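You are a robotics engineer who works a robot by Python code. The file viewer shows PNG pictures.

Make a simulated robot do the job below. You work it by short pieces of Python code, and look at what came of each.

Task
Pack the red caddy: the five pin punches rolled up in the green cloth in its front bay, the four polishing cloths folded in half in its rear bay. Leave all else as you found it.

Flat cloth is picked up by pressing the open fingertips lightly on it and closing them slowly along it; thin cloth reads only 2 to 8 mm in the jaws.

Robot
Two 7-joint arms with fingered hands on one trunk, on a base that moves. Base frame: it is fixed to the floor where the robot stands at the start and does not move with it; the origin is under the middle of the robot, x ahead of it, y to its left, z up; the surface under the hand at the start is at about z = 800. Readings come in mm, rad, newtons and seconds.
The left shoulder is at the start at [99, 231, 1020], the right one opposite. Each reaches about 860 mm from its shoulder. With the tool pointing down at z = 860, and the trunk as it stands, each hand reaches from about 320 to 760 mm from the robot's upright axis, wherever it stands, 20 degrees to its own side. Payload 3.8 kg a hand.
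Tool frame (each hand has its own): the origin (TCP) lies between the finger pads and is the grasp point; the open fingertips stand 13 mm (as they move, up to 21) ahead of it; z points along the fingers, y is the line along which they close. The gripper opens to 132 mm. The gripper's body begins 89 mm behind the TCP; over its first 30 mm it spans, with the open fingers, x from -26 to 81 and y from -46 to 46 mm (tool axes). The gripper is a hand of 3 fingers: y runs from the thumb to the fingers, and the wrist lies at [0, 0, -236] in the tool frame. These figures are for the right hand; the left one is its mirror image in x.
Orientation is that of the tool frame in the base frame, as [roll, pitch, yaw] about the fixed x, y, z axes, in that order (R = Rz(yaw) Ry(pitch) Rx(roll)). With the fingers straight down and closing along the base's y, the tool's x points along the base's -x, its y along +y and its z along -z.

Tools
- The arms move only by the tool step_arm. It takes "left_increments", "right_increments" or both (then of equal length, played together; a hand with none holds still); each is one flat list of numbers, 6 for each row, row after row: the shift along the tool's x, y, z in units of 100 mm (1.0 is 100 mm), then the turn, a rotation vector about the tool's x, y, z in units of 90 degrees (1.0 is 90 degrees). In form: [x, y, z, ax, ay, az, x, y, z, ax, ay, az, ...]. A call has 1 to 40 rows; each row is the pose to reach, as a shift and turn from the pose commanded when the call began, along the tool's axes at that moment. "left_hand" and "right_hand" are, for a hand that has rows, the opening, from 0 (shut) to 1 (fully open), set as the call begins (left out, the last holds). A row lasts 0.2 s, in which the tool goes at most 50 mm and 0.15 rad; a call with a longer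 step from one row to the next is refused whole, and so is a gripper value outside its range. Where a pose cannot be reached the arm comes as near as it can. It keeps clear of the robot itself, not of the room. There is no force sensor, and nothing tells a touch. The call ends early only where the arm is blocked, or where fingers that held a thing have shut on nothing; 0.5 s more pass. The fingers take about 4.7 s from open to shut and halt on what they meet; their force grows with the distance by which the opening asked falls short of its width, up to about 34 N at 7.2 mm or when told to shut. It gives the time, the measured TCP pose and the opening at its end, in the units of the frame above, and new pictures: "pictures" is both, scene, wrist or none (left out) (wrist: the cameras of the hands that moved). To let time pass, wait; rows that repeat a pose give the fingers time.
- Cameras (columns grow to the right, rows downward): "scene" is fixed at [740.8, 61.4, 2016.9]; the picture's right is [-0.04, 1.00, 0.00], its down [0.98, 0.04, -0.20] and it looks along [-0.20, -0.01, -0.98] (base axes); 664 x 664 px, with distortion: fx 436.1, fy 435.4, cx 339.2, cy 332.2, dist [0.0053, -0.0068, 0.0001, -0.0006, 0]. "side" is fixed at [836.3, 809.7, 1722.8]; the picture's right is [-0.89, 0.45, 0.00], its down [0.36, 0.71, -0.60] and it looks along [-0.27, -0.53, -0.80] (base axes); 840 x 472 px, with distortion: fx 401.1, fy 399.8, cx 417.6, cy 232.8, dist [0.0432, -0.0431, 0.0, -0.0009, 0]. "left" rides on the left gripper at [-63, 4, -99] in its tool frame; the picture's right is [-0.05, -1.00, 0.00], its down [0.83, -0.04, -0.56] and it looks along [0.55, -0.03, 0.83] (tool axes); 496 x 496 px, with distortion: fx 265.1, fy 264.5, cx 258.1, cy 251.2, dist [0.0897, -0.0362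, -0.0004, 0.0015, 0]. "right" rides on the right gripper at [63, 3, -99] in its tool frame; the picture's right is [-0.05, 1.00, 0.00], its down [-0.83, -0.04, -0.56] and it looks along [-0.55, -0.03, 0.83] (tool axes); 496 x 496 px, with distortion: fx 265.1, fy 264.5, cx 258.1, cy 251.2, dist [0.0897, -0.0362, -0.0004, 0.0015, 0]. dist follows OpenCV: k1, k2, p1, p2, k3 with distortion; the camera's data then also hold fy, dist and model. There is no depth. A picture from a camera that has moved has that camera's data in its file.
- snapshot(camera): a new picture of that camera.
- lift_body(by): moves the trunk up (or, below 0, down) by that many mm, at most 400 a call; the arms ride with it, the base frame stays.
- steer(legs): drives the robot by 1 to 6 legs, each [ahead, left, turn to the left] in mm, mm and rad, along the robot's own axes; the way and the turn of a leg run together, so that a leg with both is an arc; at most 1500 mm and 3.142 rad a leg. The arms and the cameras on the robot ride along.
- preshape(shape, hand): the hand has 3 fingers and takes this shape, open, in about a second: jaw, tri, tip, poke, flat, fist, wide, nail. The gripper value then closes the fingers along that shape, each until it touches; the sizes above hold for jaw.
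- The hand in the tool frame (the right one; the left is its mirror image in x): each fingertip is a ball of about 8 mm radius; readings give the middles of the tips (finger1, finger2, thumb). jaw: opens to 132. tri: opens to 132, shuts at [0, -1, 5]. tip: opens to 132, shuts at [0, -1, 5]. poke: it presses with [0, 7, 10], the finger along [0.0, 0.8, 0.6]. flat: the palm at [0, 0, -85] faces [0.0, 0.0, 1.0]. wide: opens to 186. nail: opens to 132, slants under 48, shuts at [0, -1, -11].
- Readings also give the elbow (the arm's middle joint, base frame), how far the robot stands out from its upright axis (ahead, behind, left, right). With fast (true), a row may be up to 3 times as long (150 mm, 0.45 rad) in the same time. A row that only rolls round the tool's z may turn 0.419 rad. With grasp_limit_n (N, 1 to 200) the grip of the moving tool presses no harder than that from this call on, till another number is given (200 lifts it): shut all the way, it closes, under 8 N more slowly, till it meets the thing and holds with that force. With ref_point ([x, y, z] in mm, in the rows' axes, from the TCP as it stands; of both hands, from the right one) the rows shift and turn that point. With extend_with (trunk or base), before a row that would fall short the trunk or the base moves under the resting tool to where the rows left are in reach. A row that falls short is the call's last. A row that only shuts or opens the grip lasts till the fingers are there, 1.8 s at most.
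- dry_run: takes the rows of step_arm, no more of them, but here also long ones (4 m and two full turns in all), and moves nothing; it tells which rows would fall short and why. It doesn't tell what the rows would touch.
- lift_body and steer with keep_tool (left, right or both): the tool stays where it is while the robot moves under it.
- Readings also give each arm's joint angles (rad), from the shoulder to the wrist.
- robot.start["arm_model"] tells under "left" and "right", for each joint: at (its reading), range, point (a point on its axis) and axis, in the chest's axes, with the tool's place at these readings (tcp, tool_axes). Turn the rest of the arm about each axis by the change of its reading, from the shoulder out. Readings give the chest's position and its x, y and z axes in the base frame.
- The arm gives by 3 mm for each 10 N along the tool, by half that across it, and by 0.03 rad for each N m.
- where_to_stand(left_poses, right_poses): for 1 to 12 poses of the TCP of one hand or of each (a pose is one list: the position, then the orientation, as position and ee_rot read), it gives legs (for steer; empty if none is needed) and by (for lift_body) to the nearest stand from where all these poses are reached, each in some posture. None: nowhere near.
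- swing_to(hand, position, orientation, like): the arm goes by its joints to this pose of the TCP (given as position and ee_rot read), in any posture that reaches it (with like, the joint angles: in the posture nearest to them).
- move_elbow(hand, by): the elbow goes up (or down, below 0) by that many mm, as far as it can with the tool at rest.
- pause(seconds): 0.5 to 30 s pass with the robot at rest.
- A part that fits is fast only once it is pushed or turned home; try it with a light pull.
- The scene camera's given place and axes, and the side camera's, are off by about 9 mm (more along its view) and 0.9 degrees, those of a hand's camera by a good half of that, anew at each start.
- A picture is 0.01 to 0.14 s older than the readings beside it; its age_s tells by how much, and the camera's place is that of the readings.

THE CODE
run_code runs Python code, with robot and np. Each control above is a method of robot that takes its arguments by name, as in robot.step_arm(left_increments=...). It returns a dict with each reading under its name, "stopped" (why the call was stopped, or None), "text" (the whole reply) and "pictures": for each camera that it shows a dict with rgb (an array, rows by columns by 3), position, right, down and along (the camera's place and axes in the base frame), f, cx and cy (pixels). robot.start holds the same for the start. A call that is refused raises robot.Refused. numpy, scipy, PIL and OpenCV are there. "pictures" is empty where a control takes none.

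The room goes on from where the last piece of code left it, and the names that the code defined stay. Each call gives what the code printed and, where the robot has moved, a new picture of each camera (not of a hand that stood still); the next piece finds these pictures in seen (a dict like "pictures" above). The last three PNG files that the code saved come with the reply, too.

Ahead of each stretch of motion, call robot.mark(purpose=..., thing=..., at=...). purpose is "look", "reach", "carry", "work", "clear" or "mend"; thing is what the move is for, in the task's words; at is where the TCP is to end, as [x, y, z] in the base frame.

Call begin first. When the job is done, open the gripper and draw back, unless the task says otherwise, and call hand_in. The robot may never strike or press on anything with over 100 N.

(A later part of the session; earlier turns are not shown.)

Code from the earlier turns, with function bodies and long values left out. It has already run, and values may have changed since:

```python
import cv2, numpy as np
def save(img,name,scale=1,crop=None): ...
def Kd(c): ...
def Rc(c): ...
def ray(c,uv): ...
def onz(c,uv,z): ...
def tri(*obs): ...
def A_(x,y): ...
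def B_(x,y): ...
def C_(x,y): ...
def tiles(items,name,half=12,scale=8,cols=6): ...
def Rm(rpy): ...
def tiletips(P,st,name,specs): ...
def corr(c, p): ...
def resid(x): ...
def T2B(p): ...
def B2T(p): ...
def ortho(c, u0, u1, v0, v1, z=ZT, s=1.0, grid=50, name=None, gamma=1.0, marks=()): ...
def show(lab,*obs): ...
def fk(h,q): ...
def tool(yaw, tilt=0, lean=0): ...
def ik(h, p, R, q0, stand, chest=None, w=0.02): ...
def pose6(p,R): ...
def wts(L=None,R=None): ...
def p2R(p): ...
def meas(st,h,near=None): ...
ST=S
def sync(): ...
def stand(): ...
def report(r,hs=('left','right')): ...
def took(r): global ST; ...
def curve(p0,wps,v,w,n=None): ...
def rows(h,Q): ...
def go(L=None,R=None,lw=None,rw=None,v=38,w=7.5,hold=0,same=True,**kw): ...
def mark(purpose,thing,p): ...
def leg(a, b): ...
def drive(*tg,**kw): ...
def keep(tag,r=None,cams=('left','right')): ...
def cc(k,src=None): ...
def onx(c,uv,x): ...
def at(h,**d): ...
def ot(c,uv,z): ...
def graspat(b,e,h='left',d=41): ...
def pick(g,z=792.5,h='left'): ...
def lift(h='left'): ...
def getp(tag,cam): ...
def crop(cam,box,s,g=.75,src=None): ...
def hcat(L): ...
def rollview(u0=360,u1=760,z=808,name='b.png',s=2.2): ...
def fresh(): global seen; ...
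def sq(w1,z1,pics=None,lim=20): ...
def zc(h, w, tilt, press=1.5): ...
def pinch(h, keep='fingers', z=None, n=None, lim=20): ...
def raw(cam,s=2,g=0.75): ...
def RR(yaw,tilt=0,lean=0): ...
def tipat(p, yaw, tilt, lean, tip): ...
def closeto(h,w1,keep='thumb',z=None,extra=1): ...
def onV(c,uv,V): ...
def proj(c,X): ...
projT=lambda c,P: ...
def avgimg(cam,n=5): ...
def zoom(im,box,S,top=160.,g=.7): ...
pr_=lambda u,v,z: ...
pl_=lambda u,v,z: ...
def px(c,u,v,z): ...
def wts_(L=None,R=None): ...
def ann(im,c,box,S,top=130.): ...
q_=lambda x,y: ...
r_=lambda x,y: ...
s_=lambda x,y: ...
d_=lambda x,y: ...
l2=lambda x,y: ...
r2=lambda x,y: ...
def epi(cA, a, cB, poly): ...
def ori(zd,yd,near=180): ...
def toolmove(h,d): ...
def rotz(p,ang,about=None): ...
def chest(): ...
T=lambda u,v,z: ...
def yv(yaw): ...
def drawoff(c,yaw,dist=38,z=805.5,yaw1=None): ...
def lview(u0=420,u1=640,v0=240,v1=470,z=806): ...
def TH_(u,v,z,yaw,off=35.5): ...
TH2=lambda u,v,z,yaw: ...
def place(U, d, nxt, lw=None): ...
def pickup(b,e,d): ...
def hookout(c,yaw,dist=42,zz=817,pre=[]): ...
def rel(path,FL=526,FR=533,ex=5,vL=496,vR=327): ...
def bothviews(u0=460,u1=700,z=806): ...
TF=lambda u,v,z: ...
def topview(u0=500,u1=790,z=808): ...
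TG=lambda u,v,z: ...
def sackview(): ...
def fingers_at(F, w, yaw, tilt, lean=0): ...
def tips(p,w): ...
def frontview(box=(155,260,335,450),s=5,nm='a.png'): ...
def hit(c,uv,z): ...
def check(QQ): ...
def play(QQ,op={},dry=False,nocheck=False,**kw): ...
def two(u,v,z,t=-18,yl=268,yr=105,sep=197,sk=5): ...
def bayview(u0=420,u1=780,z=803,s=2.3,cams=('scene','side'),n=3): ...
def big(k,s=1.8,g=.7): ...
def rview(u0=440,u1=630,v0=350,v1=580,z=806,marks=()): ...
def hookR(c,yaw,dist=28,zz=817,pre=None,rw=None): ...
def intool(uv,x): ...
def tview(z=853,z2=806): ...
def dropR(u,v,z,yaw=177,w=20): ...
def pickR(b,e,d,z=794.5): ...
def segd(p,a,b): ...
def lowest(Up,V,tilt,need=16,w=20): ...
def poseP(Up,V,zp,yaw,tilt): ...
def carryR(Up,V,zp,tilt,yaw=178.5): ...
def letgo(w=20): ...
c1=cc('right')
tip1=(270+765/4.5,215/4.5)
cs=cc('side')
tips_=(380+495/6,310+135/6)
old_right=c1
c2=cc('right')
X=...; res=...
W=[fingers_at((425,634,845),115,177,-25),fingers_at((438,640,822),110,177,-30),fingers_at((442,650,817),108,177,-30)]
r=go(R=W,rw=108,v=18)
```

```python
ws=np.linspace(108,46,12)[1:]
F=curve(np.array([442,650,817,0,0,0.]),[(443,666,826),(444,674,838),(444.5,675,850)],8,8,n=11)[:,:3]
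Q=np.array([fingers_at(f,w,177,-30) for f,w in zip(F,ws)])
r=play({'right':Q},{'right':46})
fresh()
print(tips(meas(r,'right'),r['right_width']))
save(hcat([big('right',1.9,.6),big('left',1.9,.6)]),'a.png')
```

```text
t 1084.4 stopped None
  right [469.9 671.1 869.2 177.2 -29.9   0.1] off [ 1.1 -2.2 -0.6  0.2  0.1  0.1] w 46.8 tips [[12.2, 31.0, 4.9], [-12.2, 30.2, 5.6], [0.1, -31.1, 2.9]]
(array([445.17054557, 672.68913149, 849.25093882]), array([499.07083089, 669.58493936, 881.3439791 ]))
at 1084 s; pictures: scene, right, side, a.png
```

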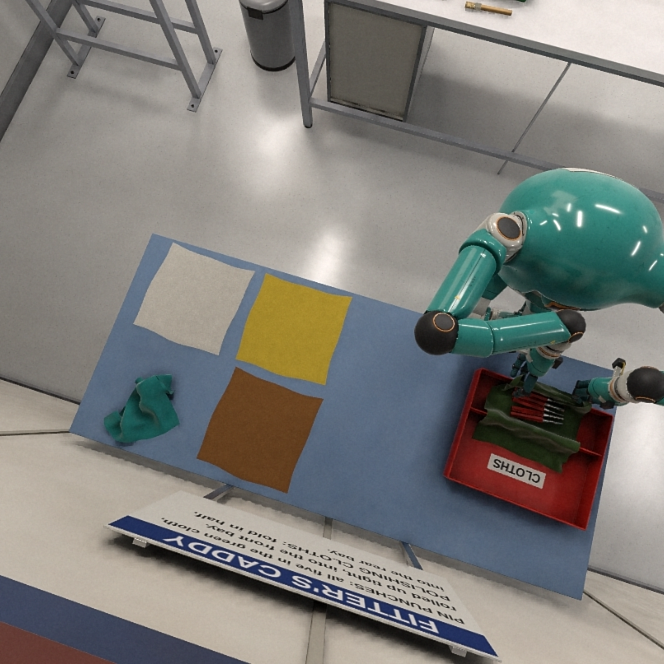

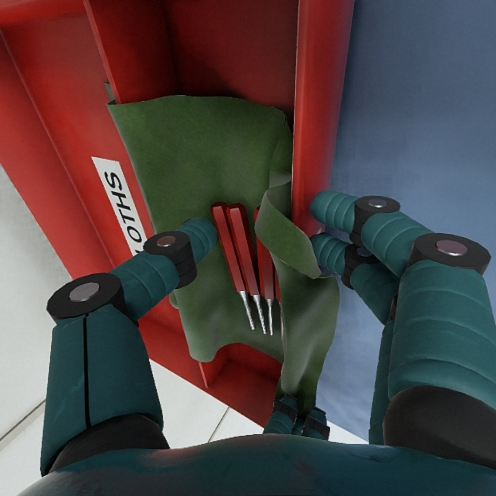

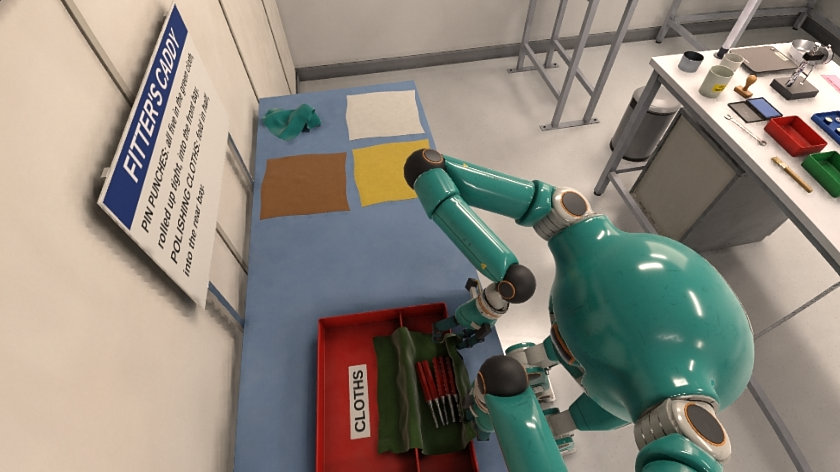

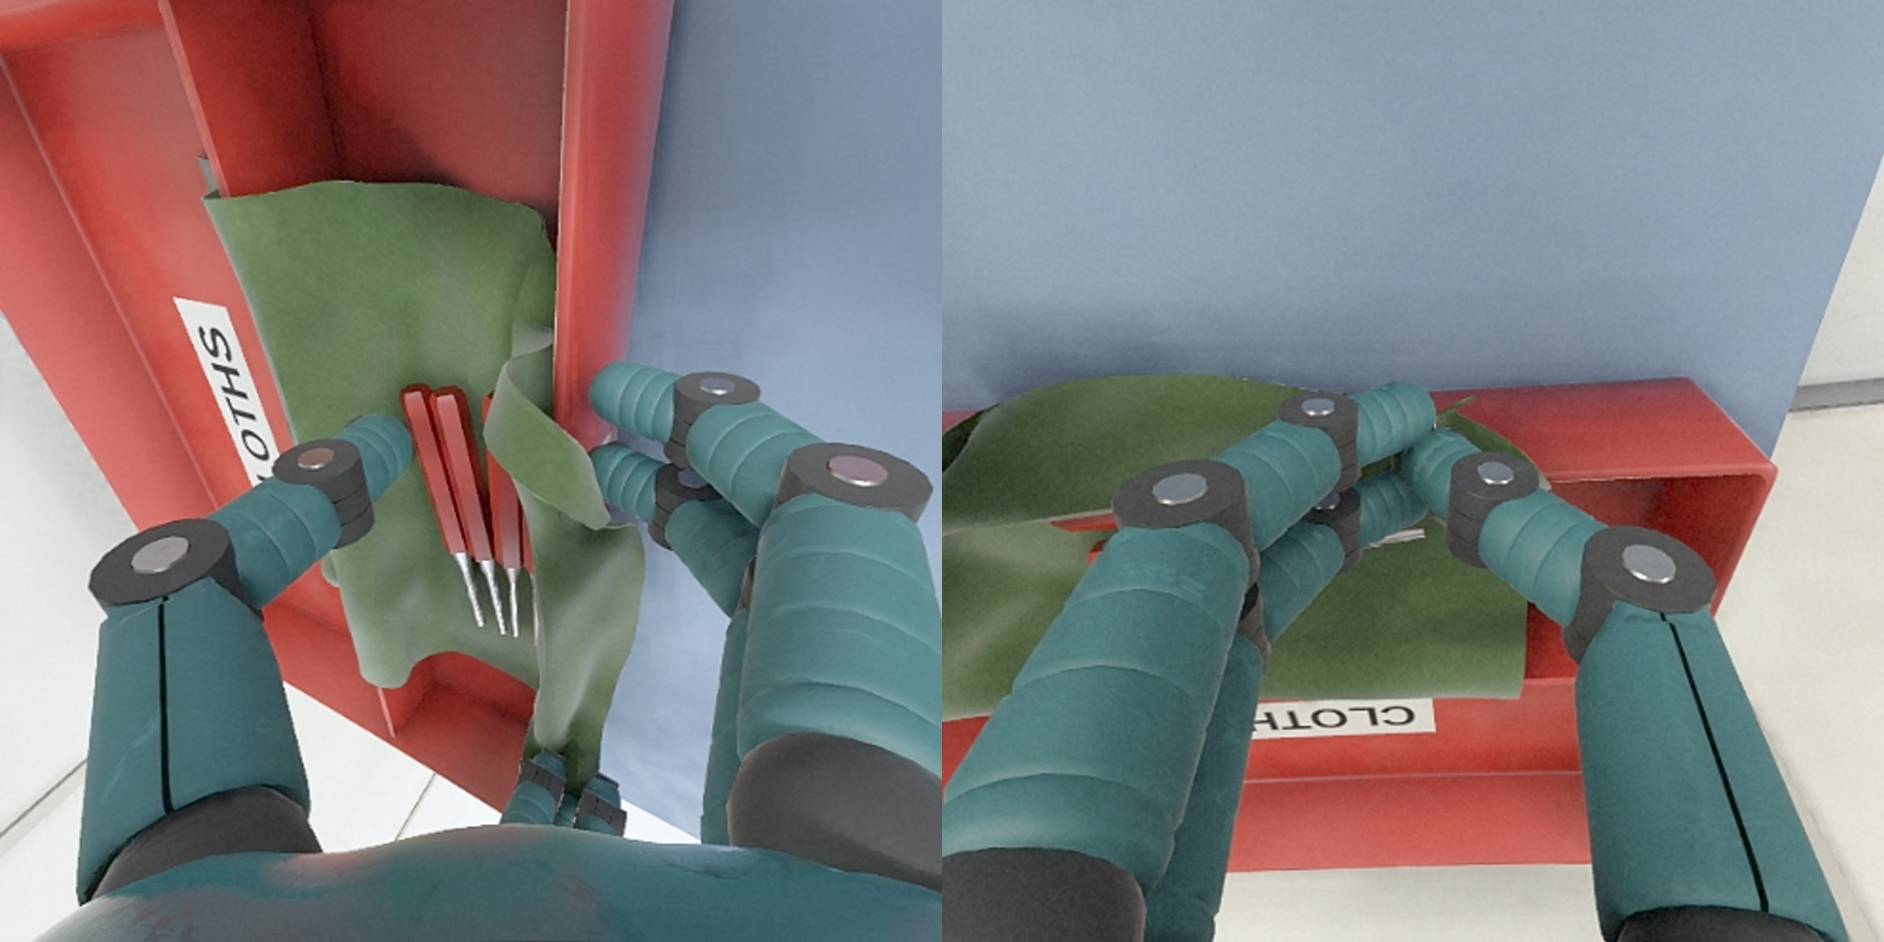

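```python
c3=cc('right')
save(hcat([crop('right',(240,160,400,320),6,g=.55),crop('left',(0,170,160,330),5.5,g=.55)]),'a.png')
A=avgimg('side',5).astype(np.uint8); B=avgimg('scene',5).astype(np.uint8)
src={'side':{'rgb':A},'scene':{'rgb':B}}
save(hcat([crop('side',(420,310,500,410),9,g=.55,src=src),crop('scene',(490,350,600,440),10,g=.55,src=src)]),'b.png')
for uv in[(317,277),(300,272),(262,240),(266,197),(306,240),(337,278),(334,340)]:
    print(uv,[ot(c3,uv,z)[:2] for z in(850,865,880)])
```

```text
(317, 277) [array([448.9, 703.4]), array([443.9, 690.4]), array([438.9, 677.3])]
(300, 272) [array([458.6, 703. ]), array([452.3, 690. ]), array([445.9, 677. ])]
(262, 240) [array([481.2, 686.9]), array([471.7, 676.1]), array([462.2, 665.3])]
(266, 197) [array([476.2, 660.6]), array([467.4, 653.4]), array([458.6, 646.3])]
(306, 240) [array([455.1, 681.2]), array([449.2, 671.3]), array([443.3, 661.3])]
(337, 278) [array([438.5, 700.7]), array([434.9, 688. ]), array([431.3, 675.3])]
(334, 340) [array([437.6, 749.2]), array([434.1, 729.8]), array([430.7, 710.4])]
at 1084 s; pictures: a.png, b.png
```

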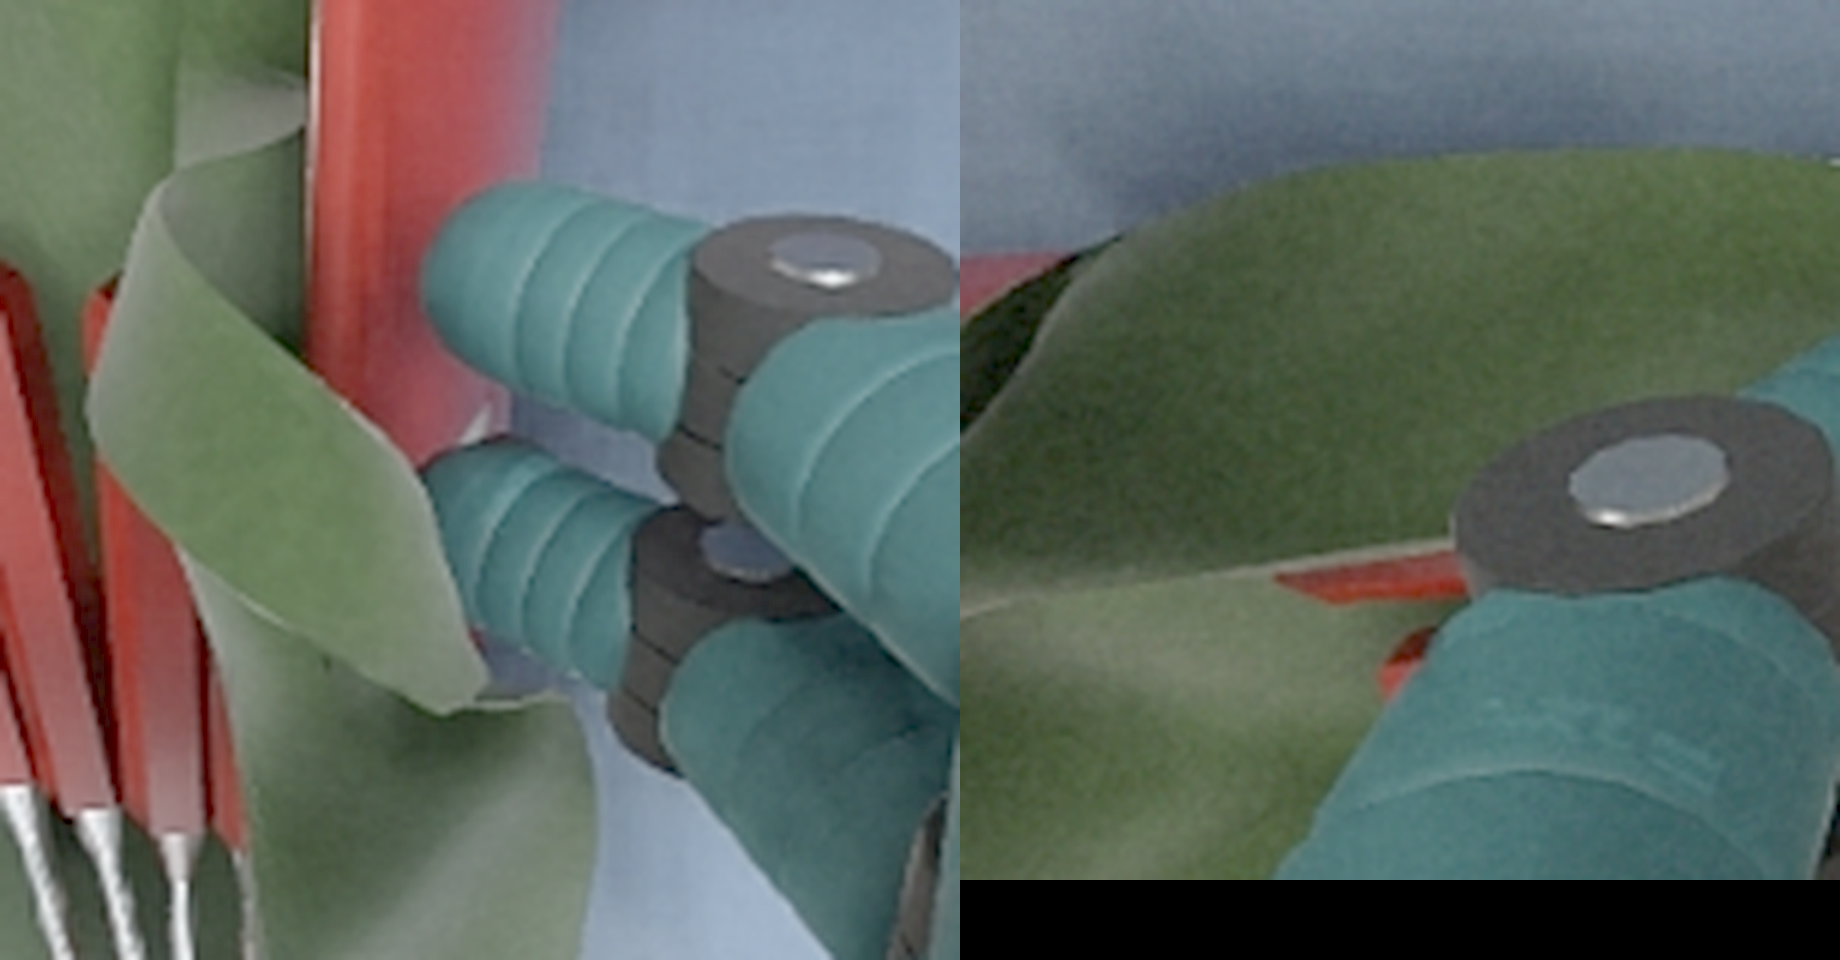

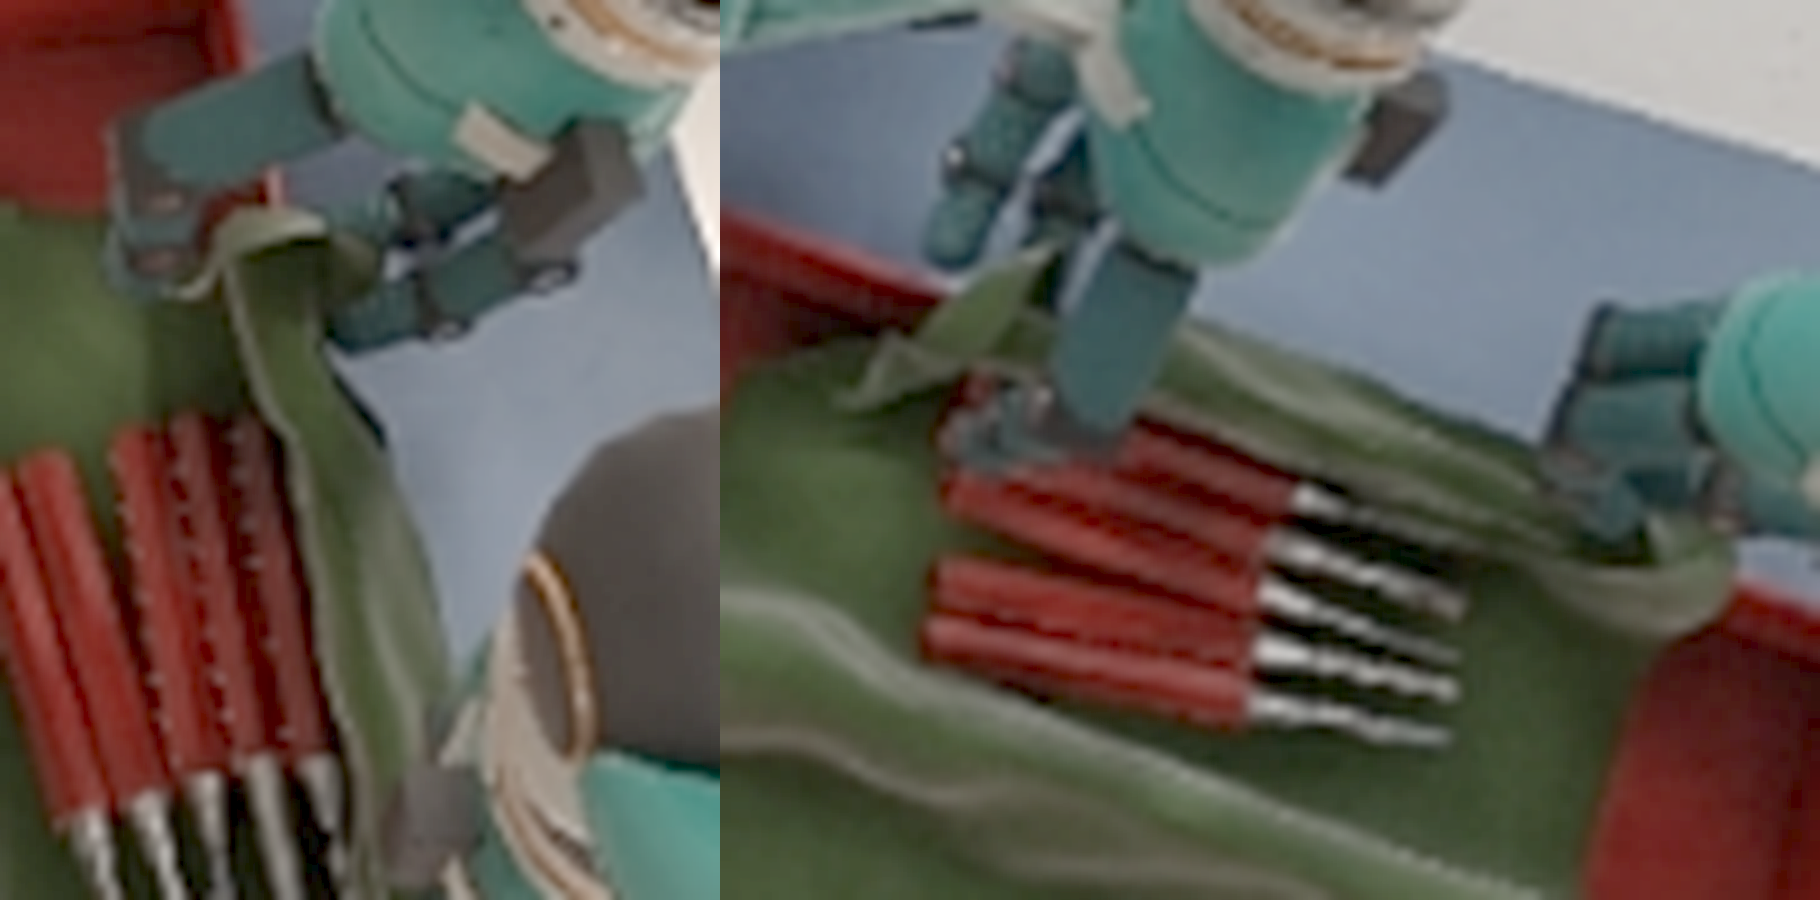

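```python
sc=cc('scene'); sd=cc('side')
for nm,obs in [('tip',[(c3,(317,278)),(sc,(523.5,375))]),('tip side',[(c3,(317,278)),(sd,(462,340))]),('tip side2',[(c3,(317,278)),(sd,(456,336))]),
               ('edge kink',[(c3,(256,228)),(sc,(508,384))]),('edge kink',[(c3,(256,228)),(sd,(444,337))]),('edge kink2',[(c3,(267,192)),(sc,(501.5,390))]),('edge kink2',[(c3,(267,192)),(sd,(440,342))])]:
    X,res=tri(*obs); print(nm,B2T(X).round(1),res)
m=meas(ST,'right'); R=RR(*m[3:]); T=[m[:3]+R@np.array(t) for t in ST['right_fingertips']]; print(np.round(T,1))
for c_,nm in((c3,'r'),(sc,'sc'),(sd,'sd')): print(nm,proj(c_,T2B(np.array(T))).round(1))
```

```text
tip [442.7 680.4 873.4] [3.1 3.1]
tip side [440.4 682.4 874.9] [0.2 0.2]
tip side2 [445.2 675.4 879.8] [6.8 6.8]
edge kink [474.1 657.4 866.6] [10.4 10.4]
edge kink [474.5 666.9 867.8] [2.3 2.3]
edge kink2 [489.3 658.3 825.3] [9.9 9.9]
edge kink2 [483.4 663.6 836.7] [0.5 0.5]
[[445.  660.5 849.2]
 [447.  684.8 849.6]
 [498.3 669.5 882.1]]
r [[328.6 203.6]
 [321.7 248.7]
 [194.1 235.6]]
sc [[513.3 374. ]
 [522.2 377.5]
 [517.2 393.6]]
sd [[456.6 335.6]
 [458.4 345.9]
 [434.9 338.1]]
at 1084 s; pictures: none, as the robot has not moved
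```

```python
F=curve(np.array([444.5,675,850,177,-30,0.]),[(444,674,858,185,-24),(446,670.5,863,222,-6)],8,7.5)
ws=np.linspace(46,34,len(F))
Q=np.array([fingers_at(f[:3],w,f[3],f[4]) for f,w in zip(F,ws)])
r=play({'right':Q},{'right':34})
fresh()
m=meas(ST,'right'); R=RR(*m[3:]); T=[m[:3]+R@np.array(t) for t in ST['right_fingertips']]; print(np.round(T,1))
A=avgimg('side',4).astype(np.uint8); B=avgimg('scene',4).astype(np.uint8)
src={'side':{'rgb':A},'scene':{'rgb':B}}
save(hcat([crop('right',(130,120,400,370),3.6,g=.55),crop('side',(420,310,500,410),9,g=.55,src=src)]),'a.png')
```

```text
t 1086.7 stopped None
  right [464.1 685.7 869.7 222.   -6.    0.1] off [ 0.2 -1.5 -0.2 -0.   0.   0.1] w 34.7 tips [[12.0, 27.2, 5.8], [-11.9, 25.3, 5.7], [-0.2, -25.9, 4.2]]
[[452.6 658.6 862.6]
 [438.1 677.7 861.2]
 [483.6 703.2 867.5]]
at 1087 s; pictures: scene, right, side, a.png
```

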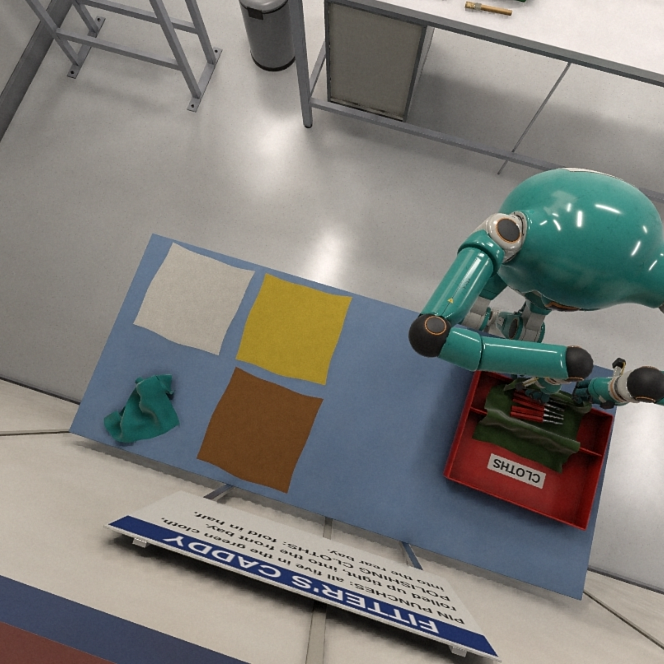

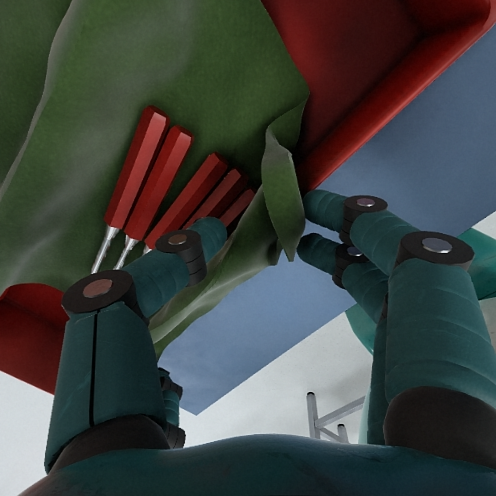

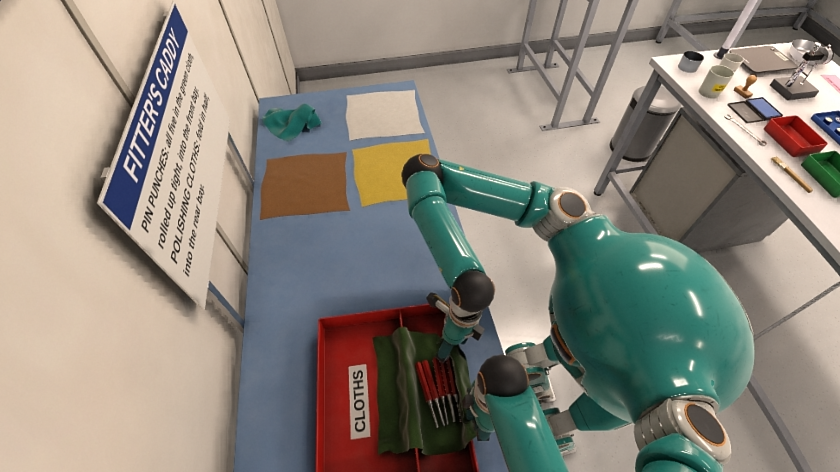

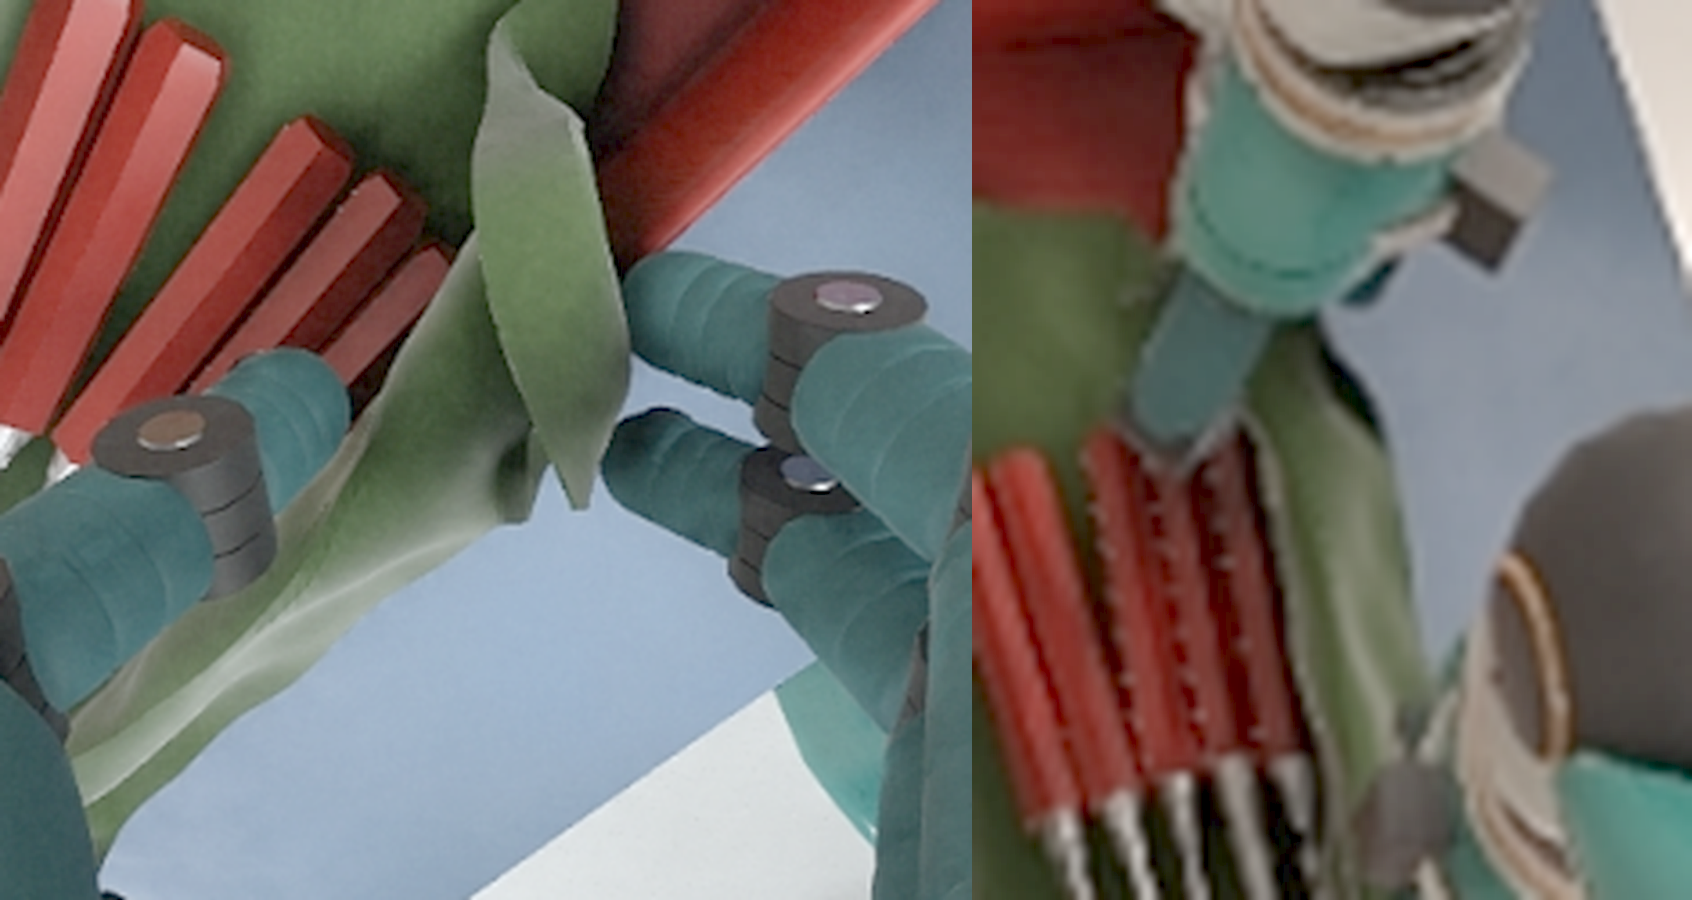

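```python
ws=np.r_[np.linspace(34,0,7)[1:],0]
F0=np.array([446,670.5,863.]); y=yv(222)
Q=np.array([fingers_at(F0+np.r_[-y*3*k,.5*k],w,222,-6) for k,w in zip(np.r_[np.linspace(0,1,7)[1:],1],ws)])
r=play({'right':Q},{'right':0},grasp_limit_n=18)
fresh()
save(hcat([crop('right',(130,120,400,370),3.6,g=.55),crop('side',(420,310,500,410),9,g=.55)]),'a.png')
```

```text
t 1088.6 stopped None
  right [455.3 677.  870.3 221.8  -6.2   0.2] off [ 1.6 -0.9  1.2 -0.2 -0.2  0.2] w 0.3 tips [[11.8, 25.3, 5.1], [-11.9, 7.5, 5.4], [0.1, -3.7, 5.0]]
at 1090 s; pictures: scene, right, side, a.png
```

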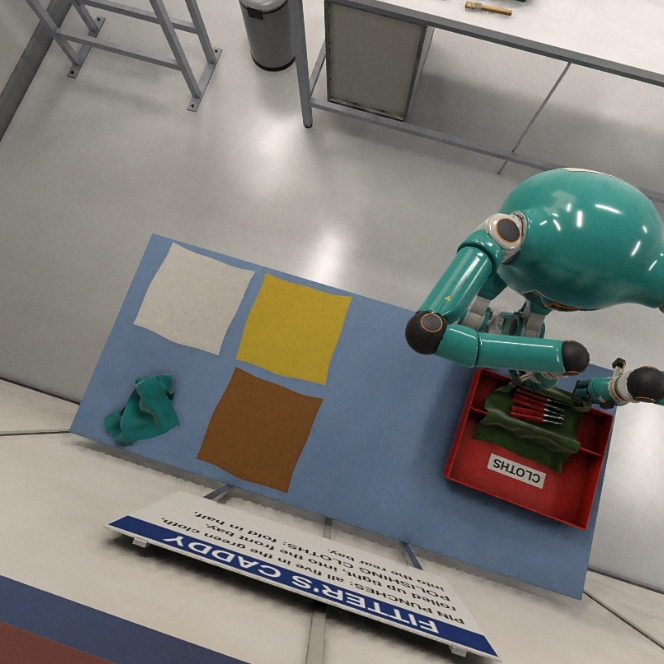

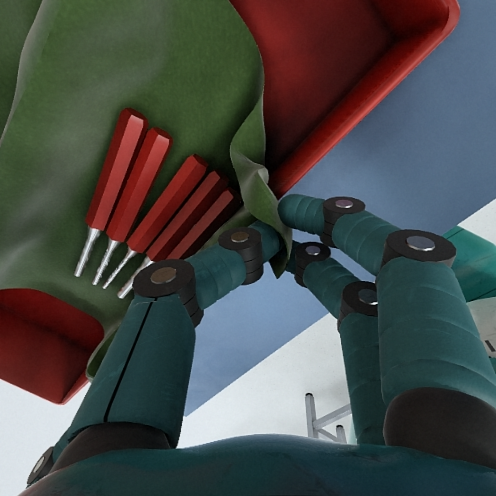

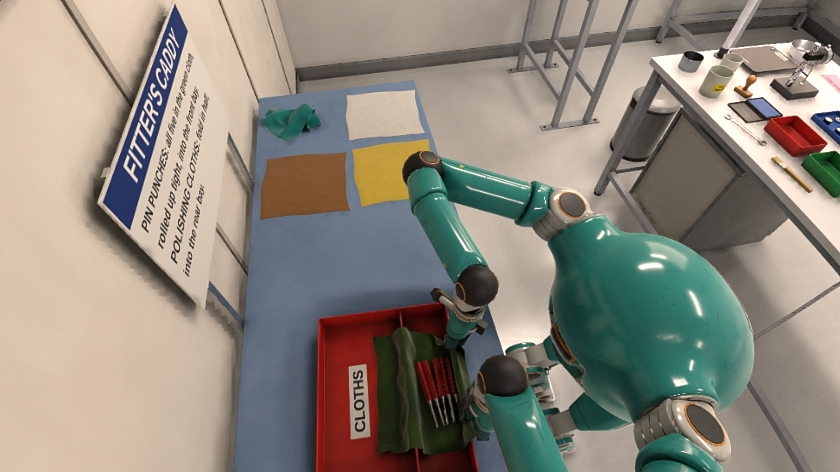

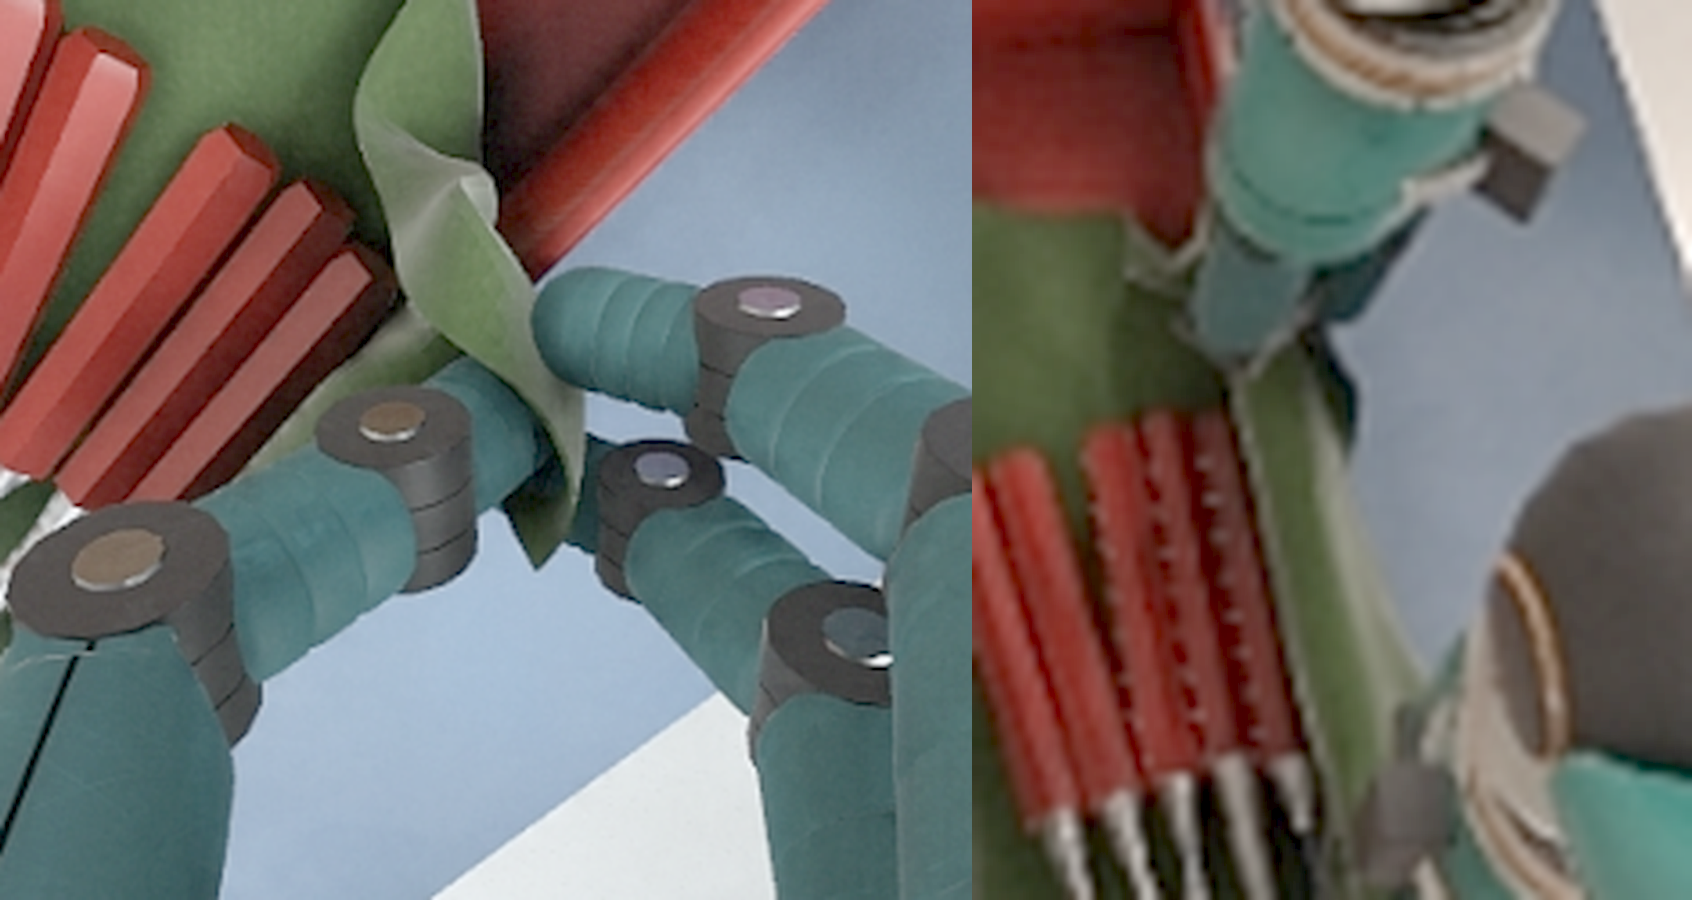

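```python
mark('work','green cloth',(474,646,893))
r=go(L=[(458,838.5,880,258,2,0),(478,838.5,892,252,10,0)],R=[(459,666,882,210,-4,0),(474,646,893,186,0,0)],v=9,w=5)
def wview():
    fresh()
    save(hcat([big('left',1.9,.6),big('right',1.9,.6)]),'a.png')
    A=avgimg('side',4).astype(np.uint8); B=avgimg('scene',4).astype(np.uint8)
    src={'side':{'rgb':A},'scene':{'rgb':B}}
    save(hcat([crop('side',(360,300,510,470),5.5,g=.55,src=src),crop('scene',(460,350,620,490),6.5,g=.55,src=src)]),'b.png')
wview()
```

```text
t 1092.7 stopped None
  left [478.8 833.8 892.1 251.8  10.   -0.4] off [ 0.8 -4.7  0.1 -0.2  0.  -0.4] w 0.0 tips [[-12.0, 4.9, 5.5], [11.4, 5.1, 6.1], [-0.1, -4.0, 4.2]]
  right [475.5 646.9 892.4 186.    0.1   0.5] off [ 1.5  0.9 -0.6 -0.   0.1  0.5] w 0.0 tips [[12.0, 14.8, 3.1], [-12.6, 7.8, 7.2], [0.4, 4.2, 1.8]]
at 1093 s; pictures: scene, right, left, side, a.png, b.png
```

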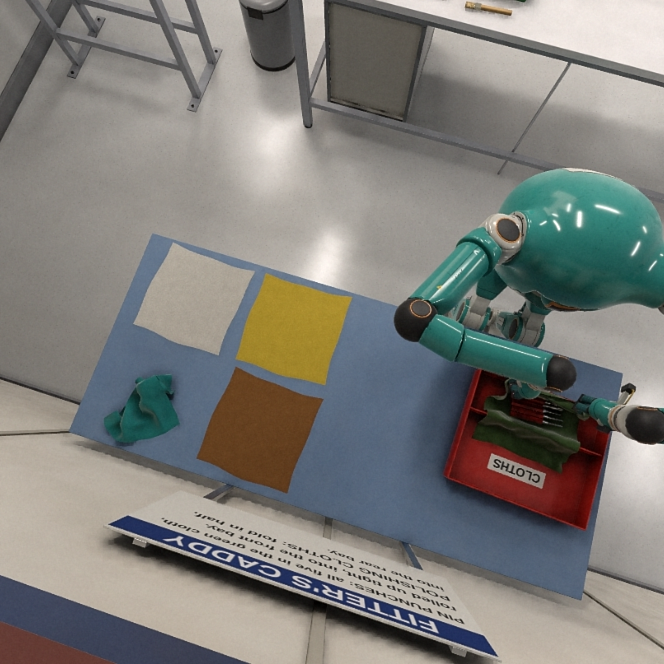

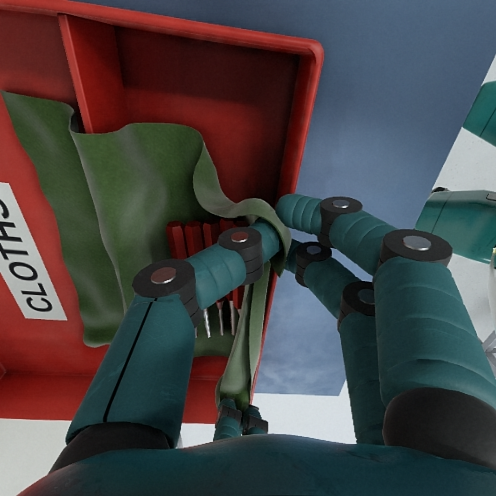

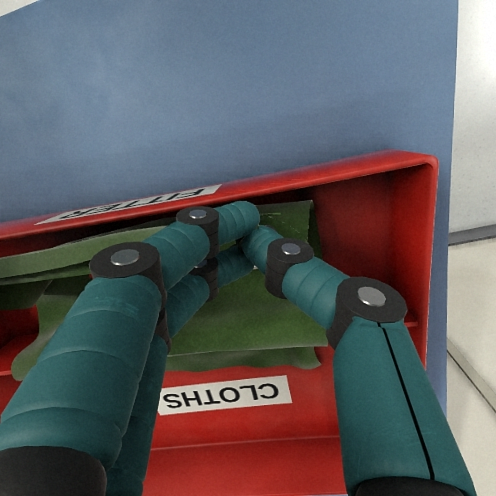

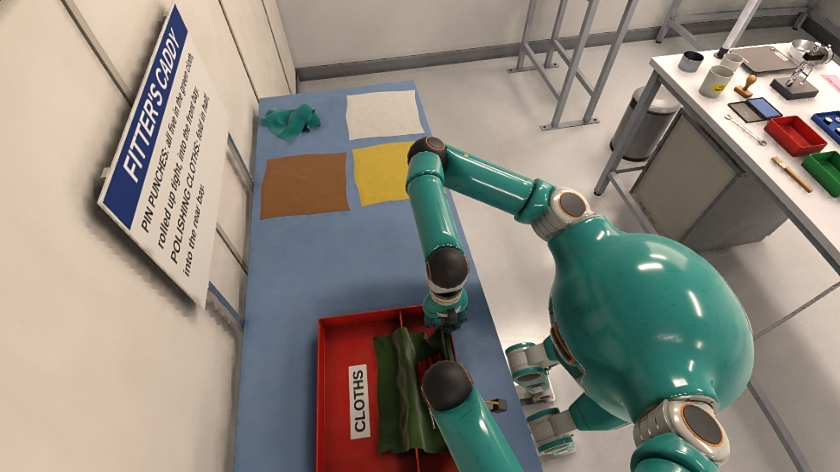

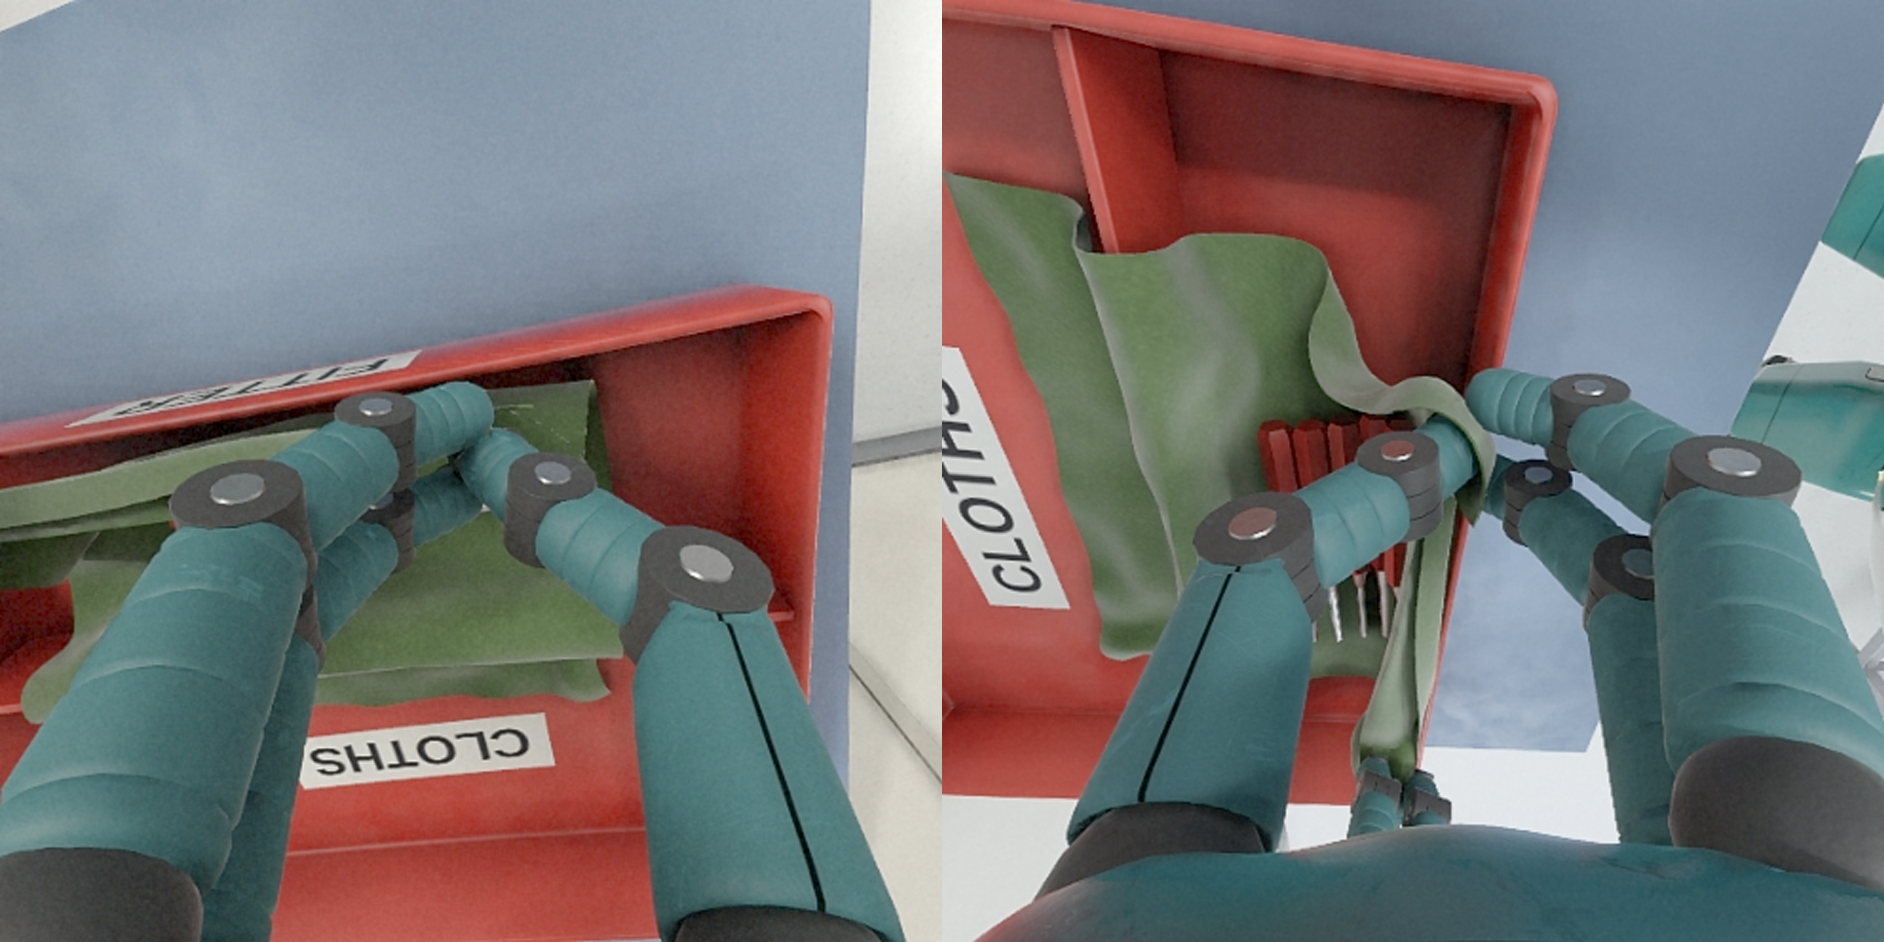

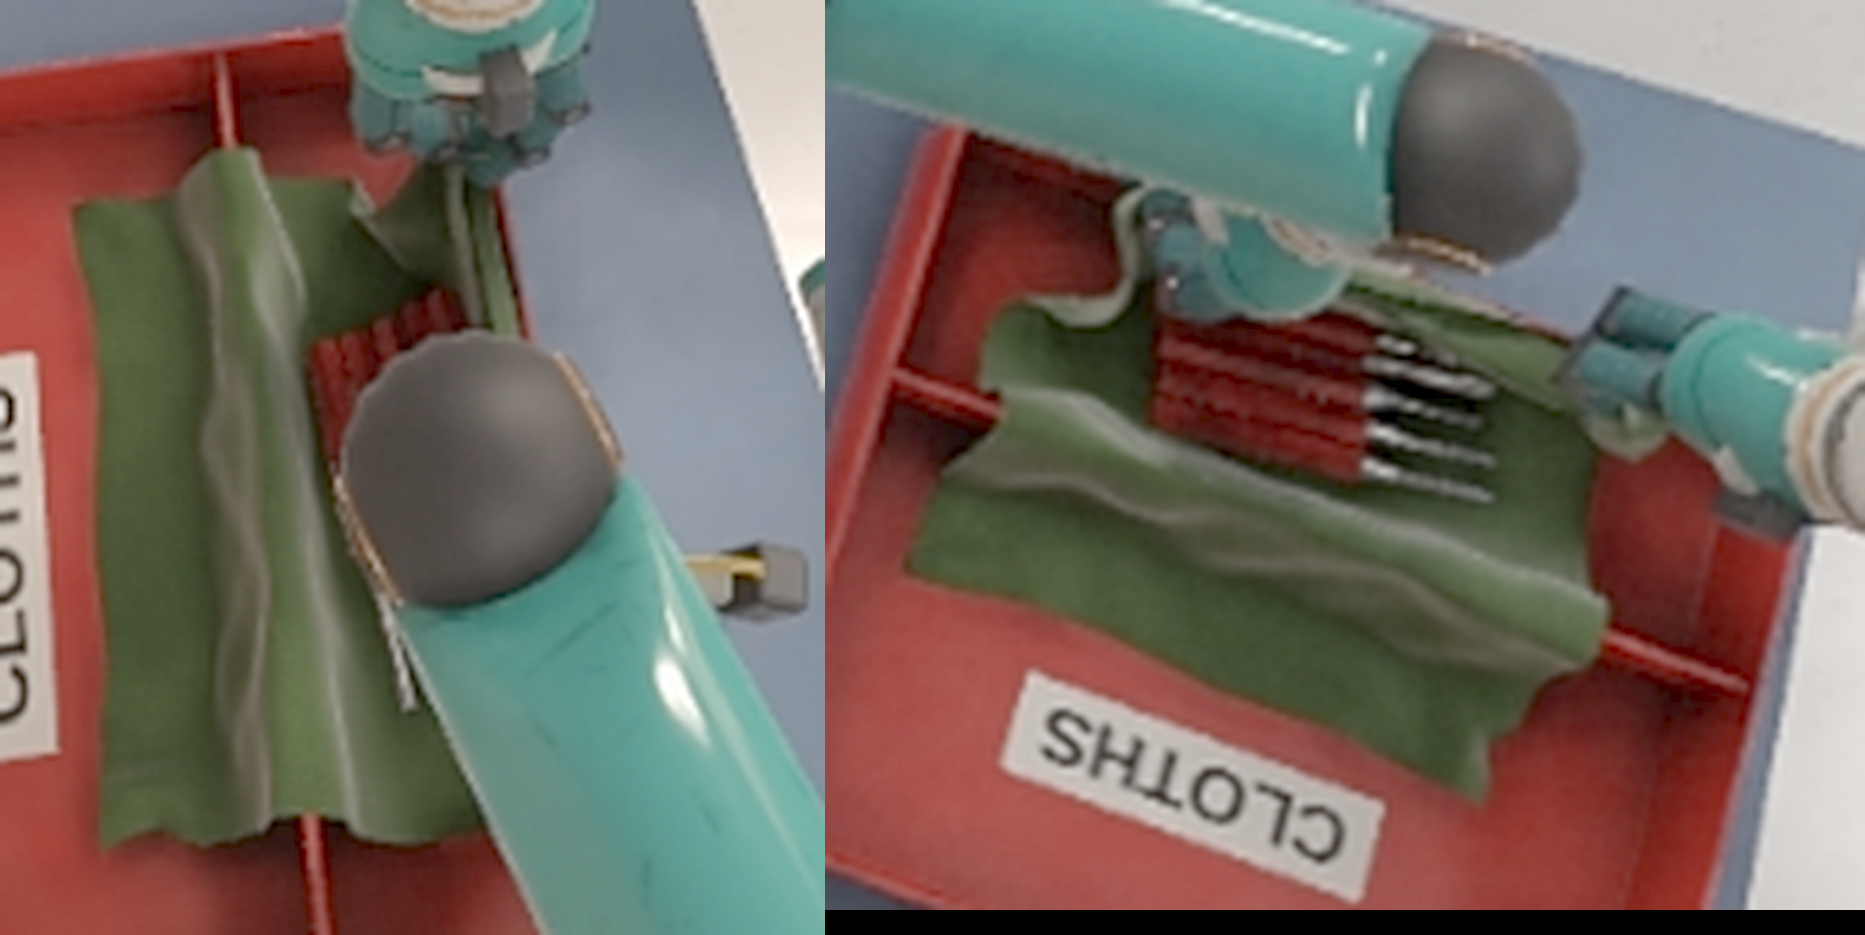

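```python
R_=avgimg('right',4).astype(np.uint8); L_=avgimg('left',4).astype(np.uint8)
src={'right':{'rgb':R_},'left':{'rgb':L_}}
save(hcat([crop('right',(170,170,330,440),4,g=.5,src=src),crop('left',(0,190,180,340),6,g=.5,src=src)]),'a.png')
save(crop('left',(220,180,350,300),7,g=.5,src=src),'b.png')
```

```text
at 1093 s; pictures: a.png, b.png
```

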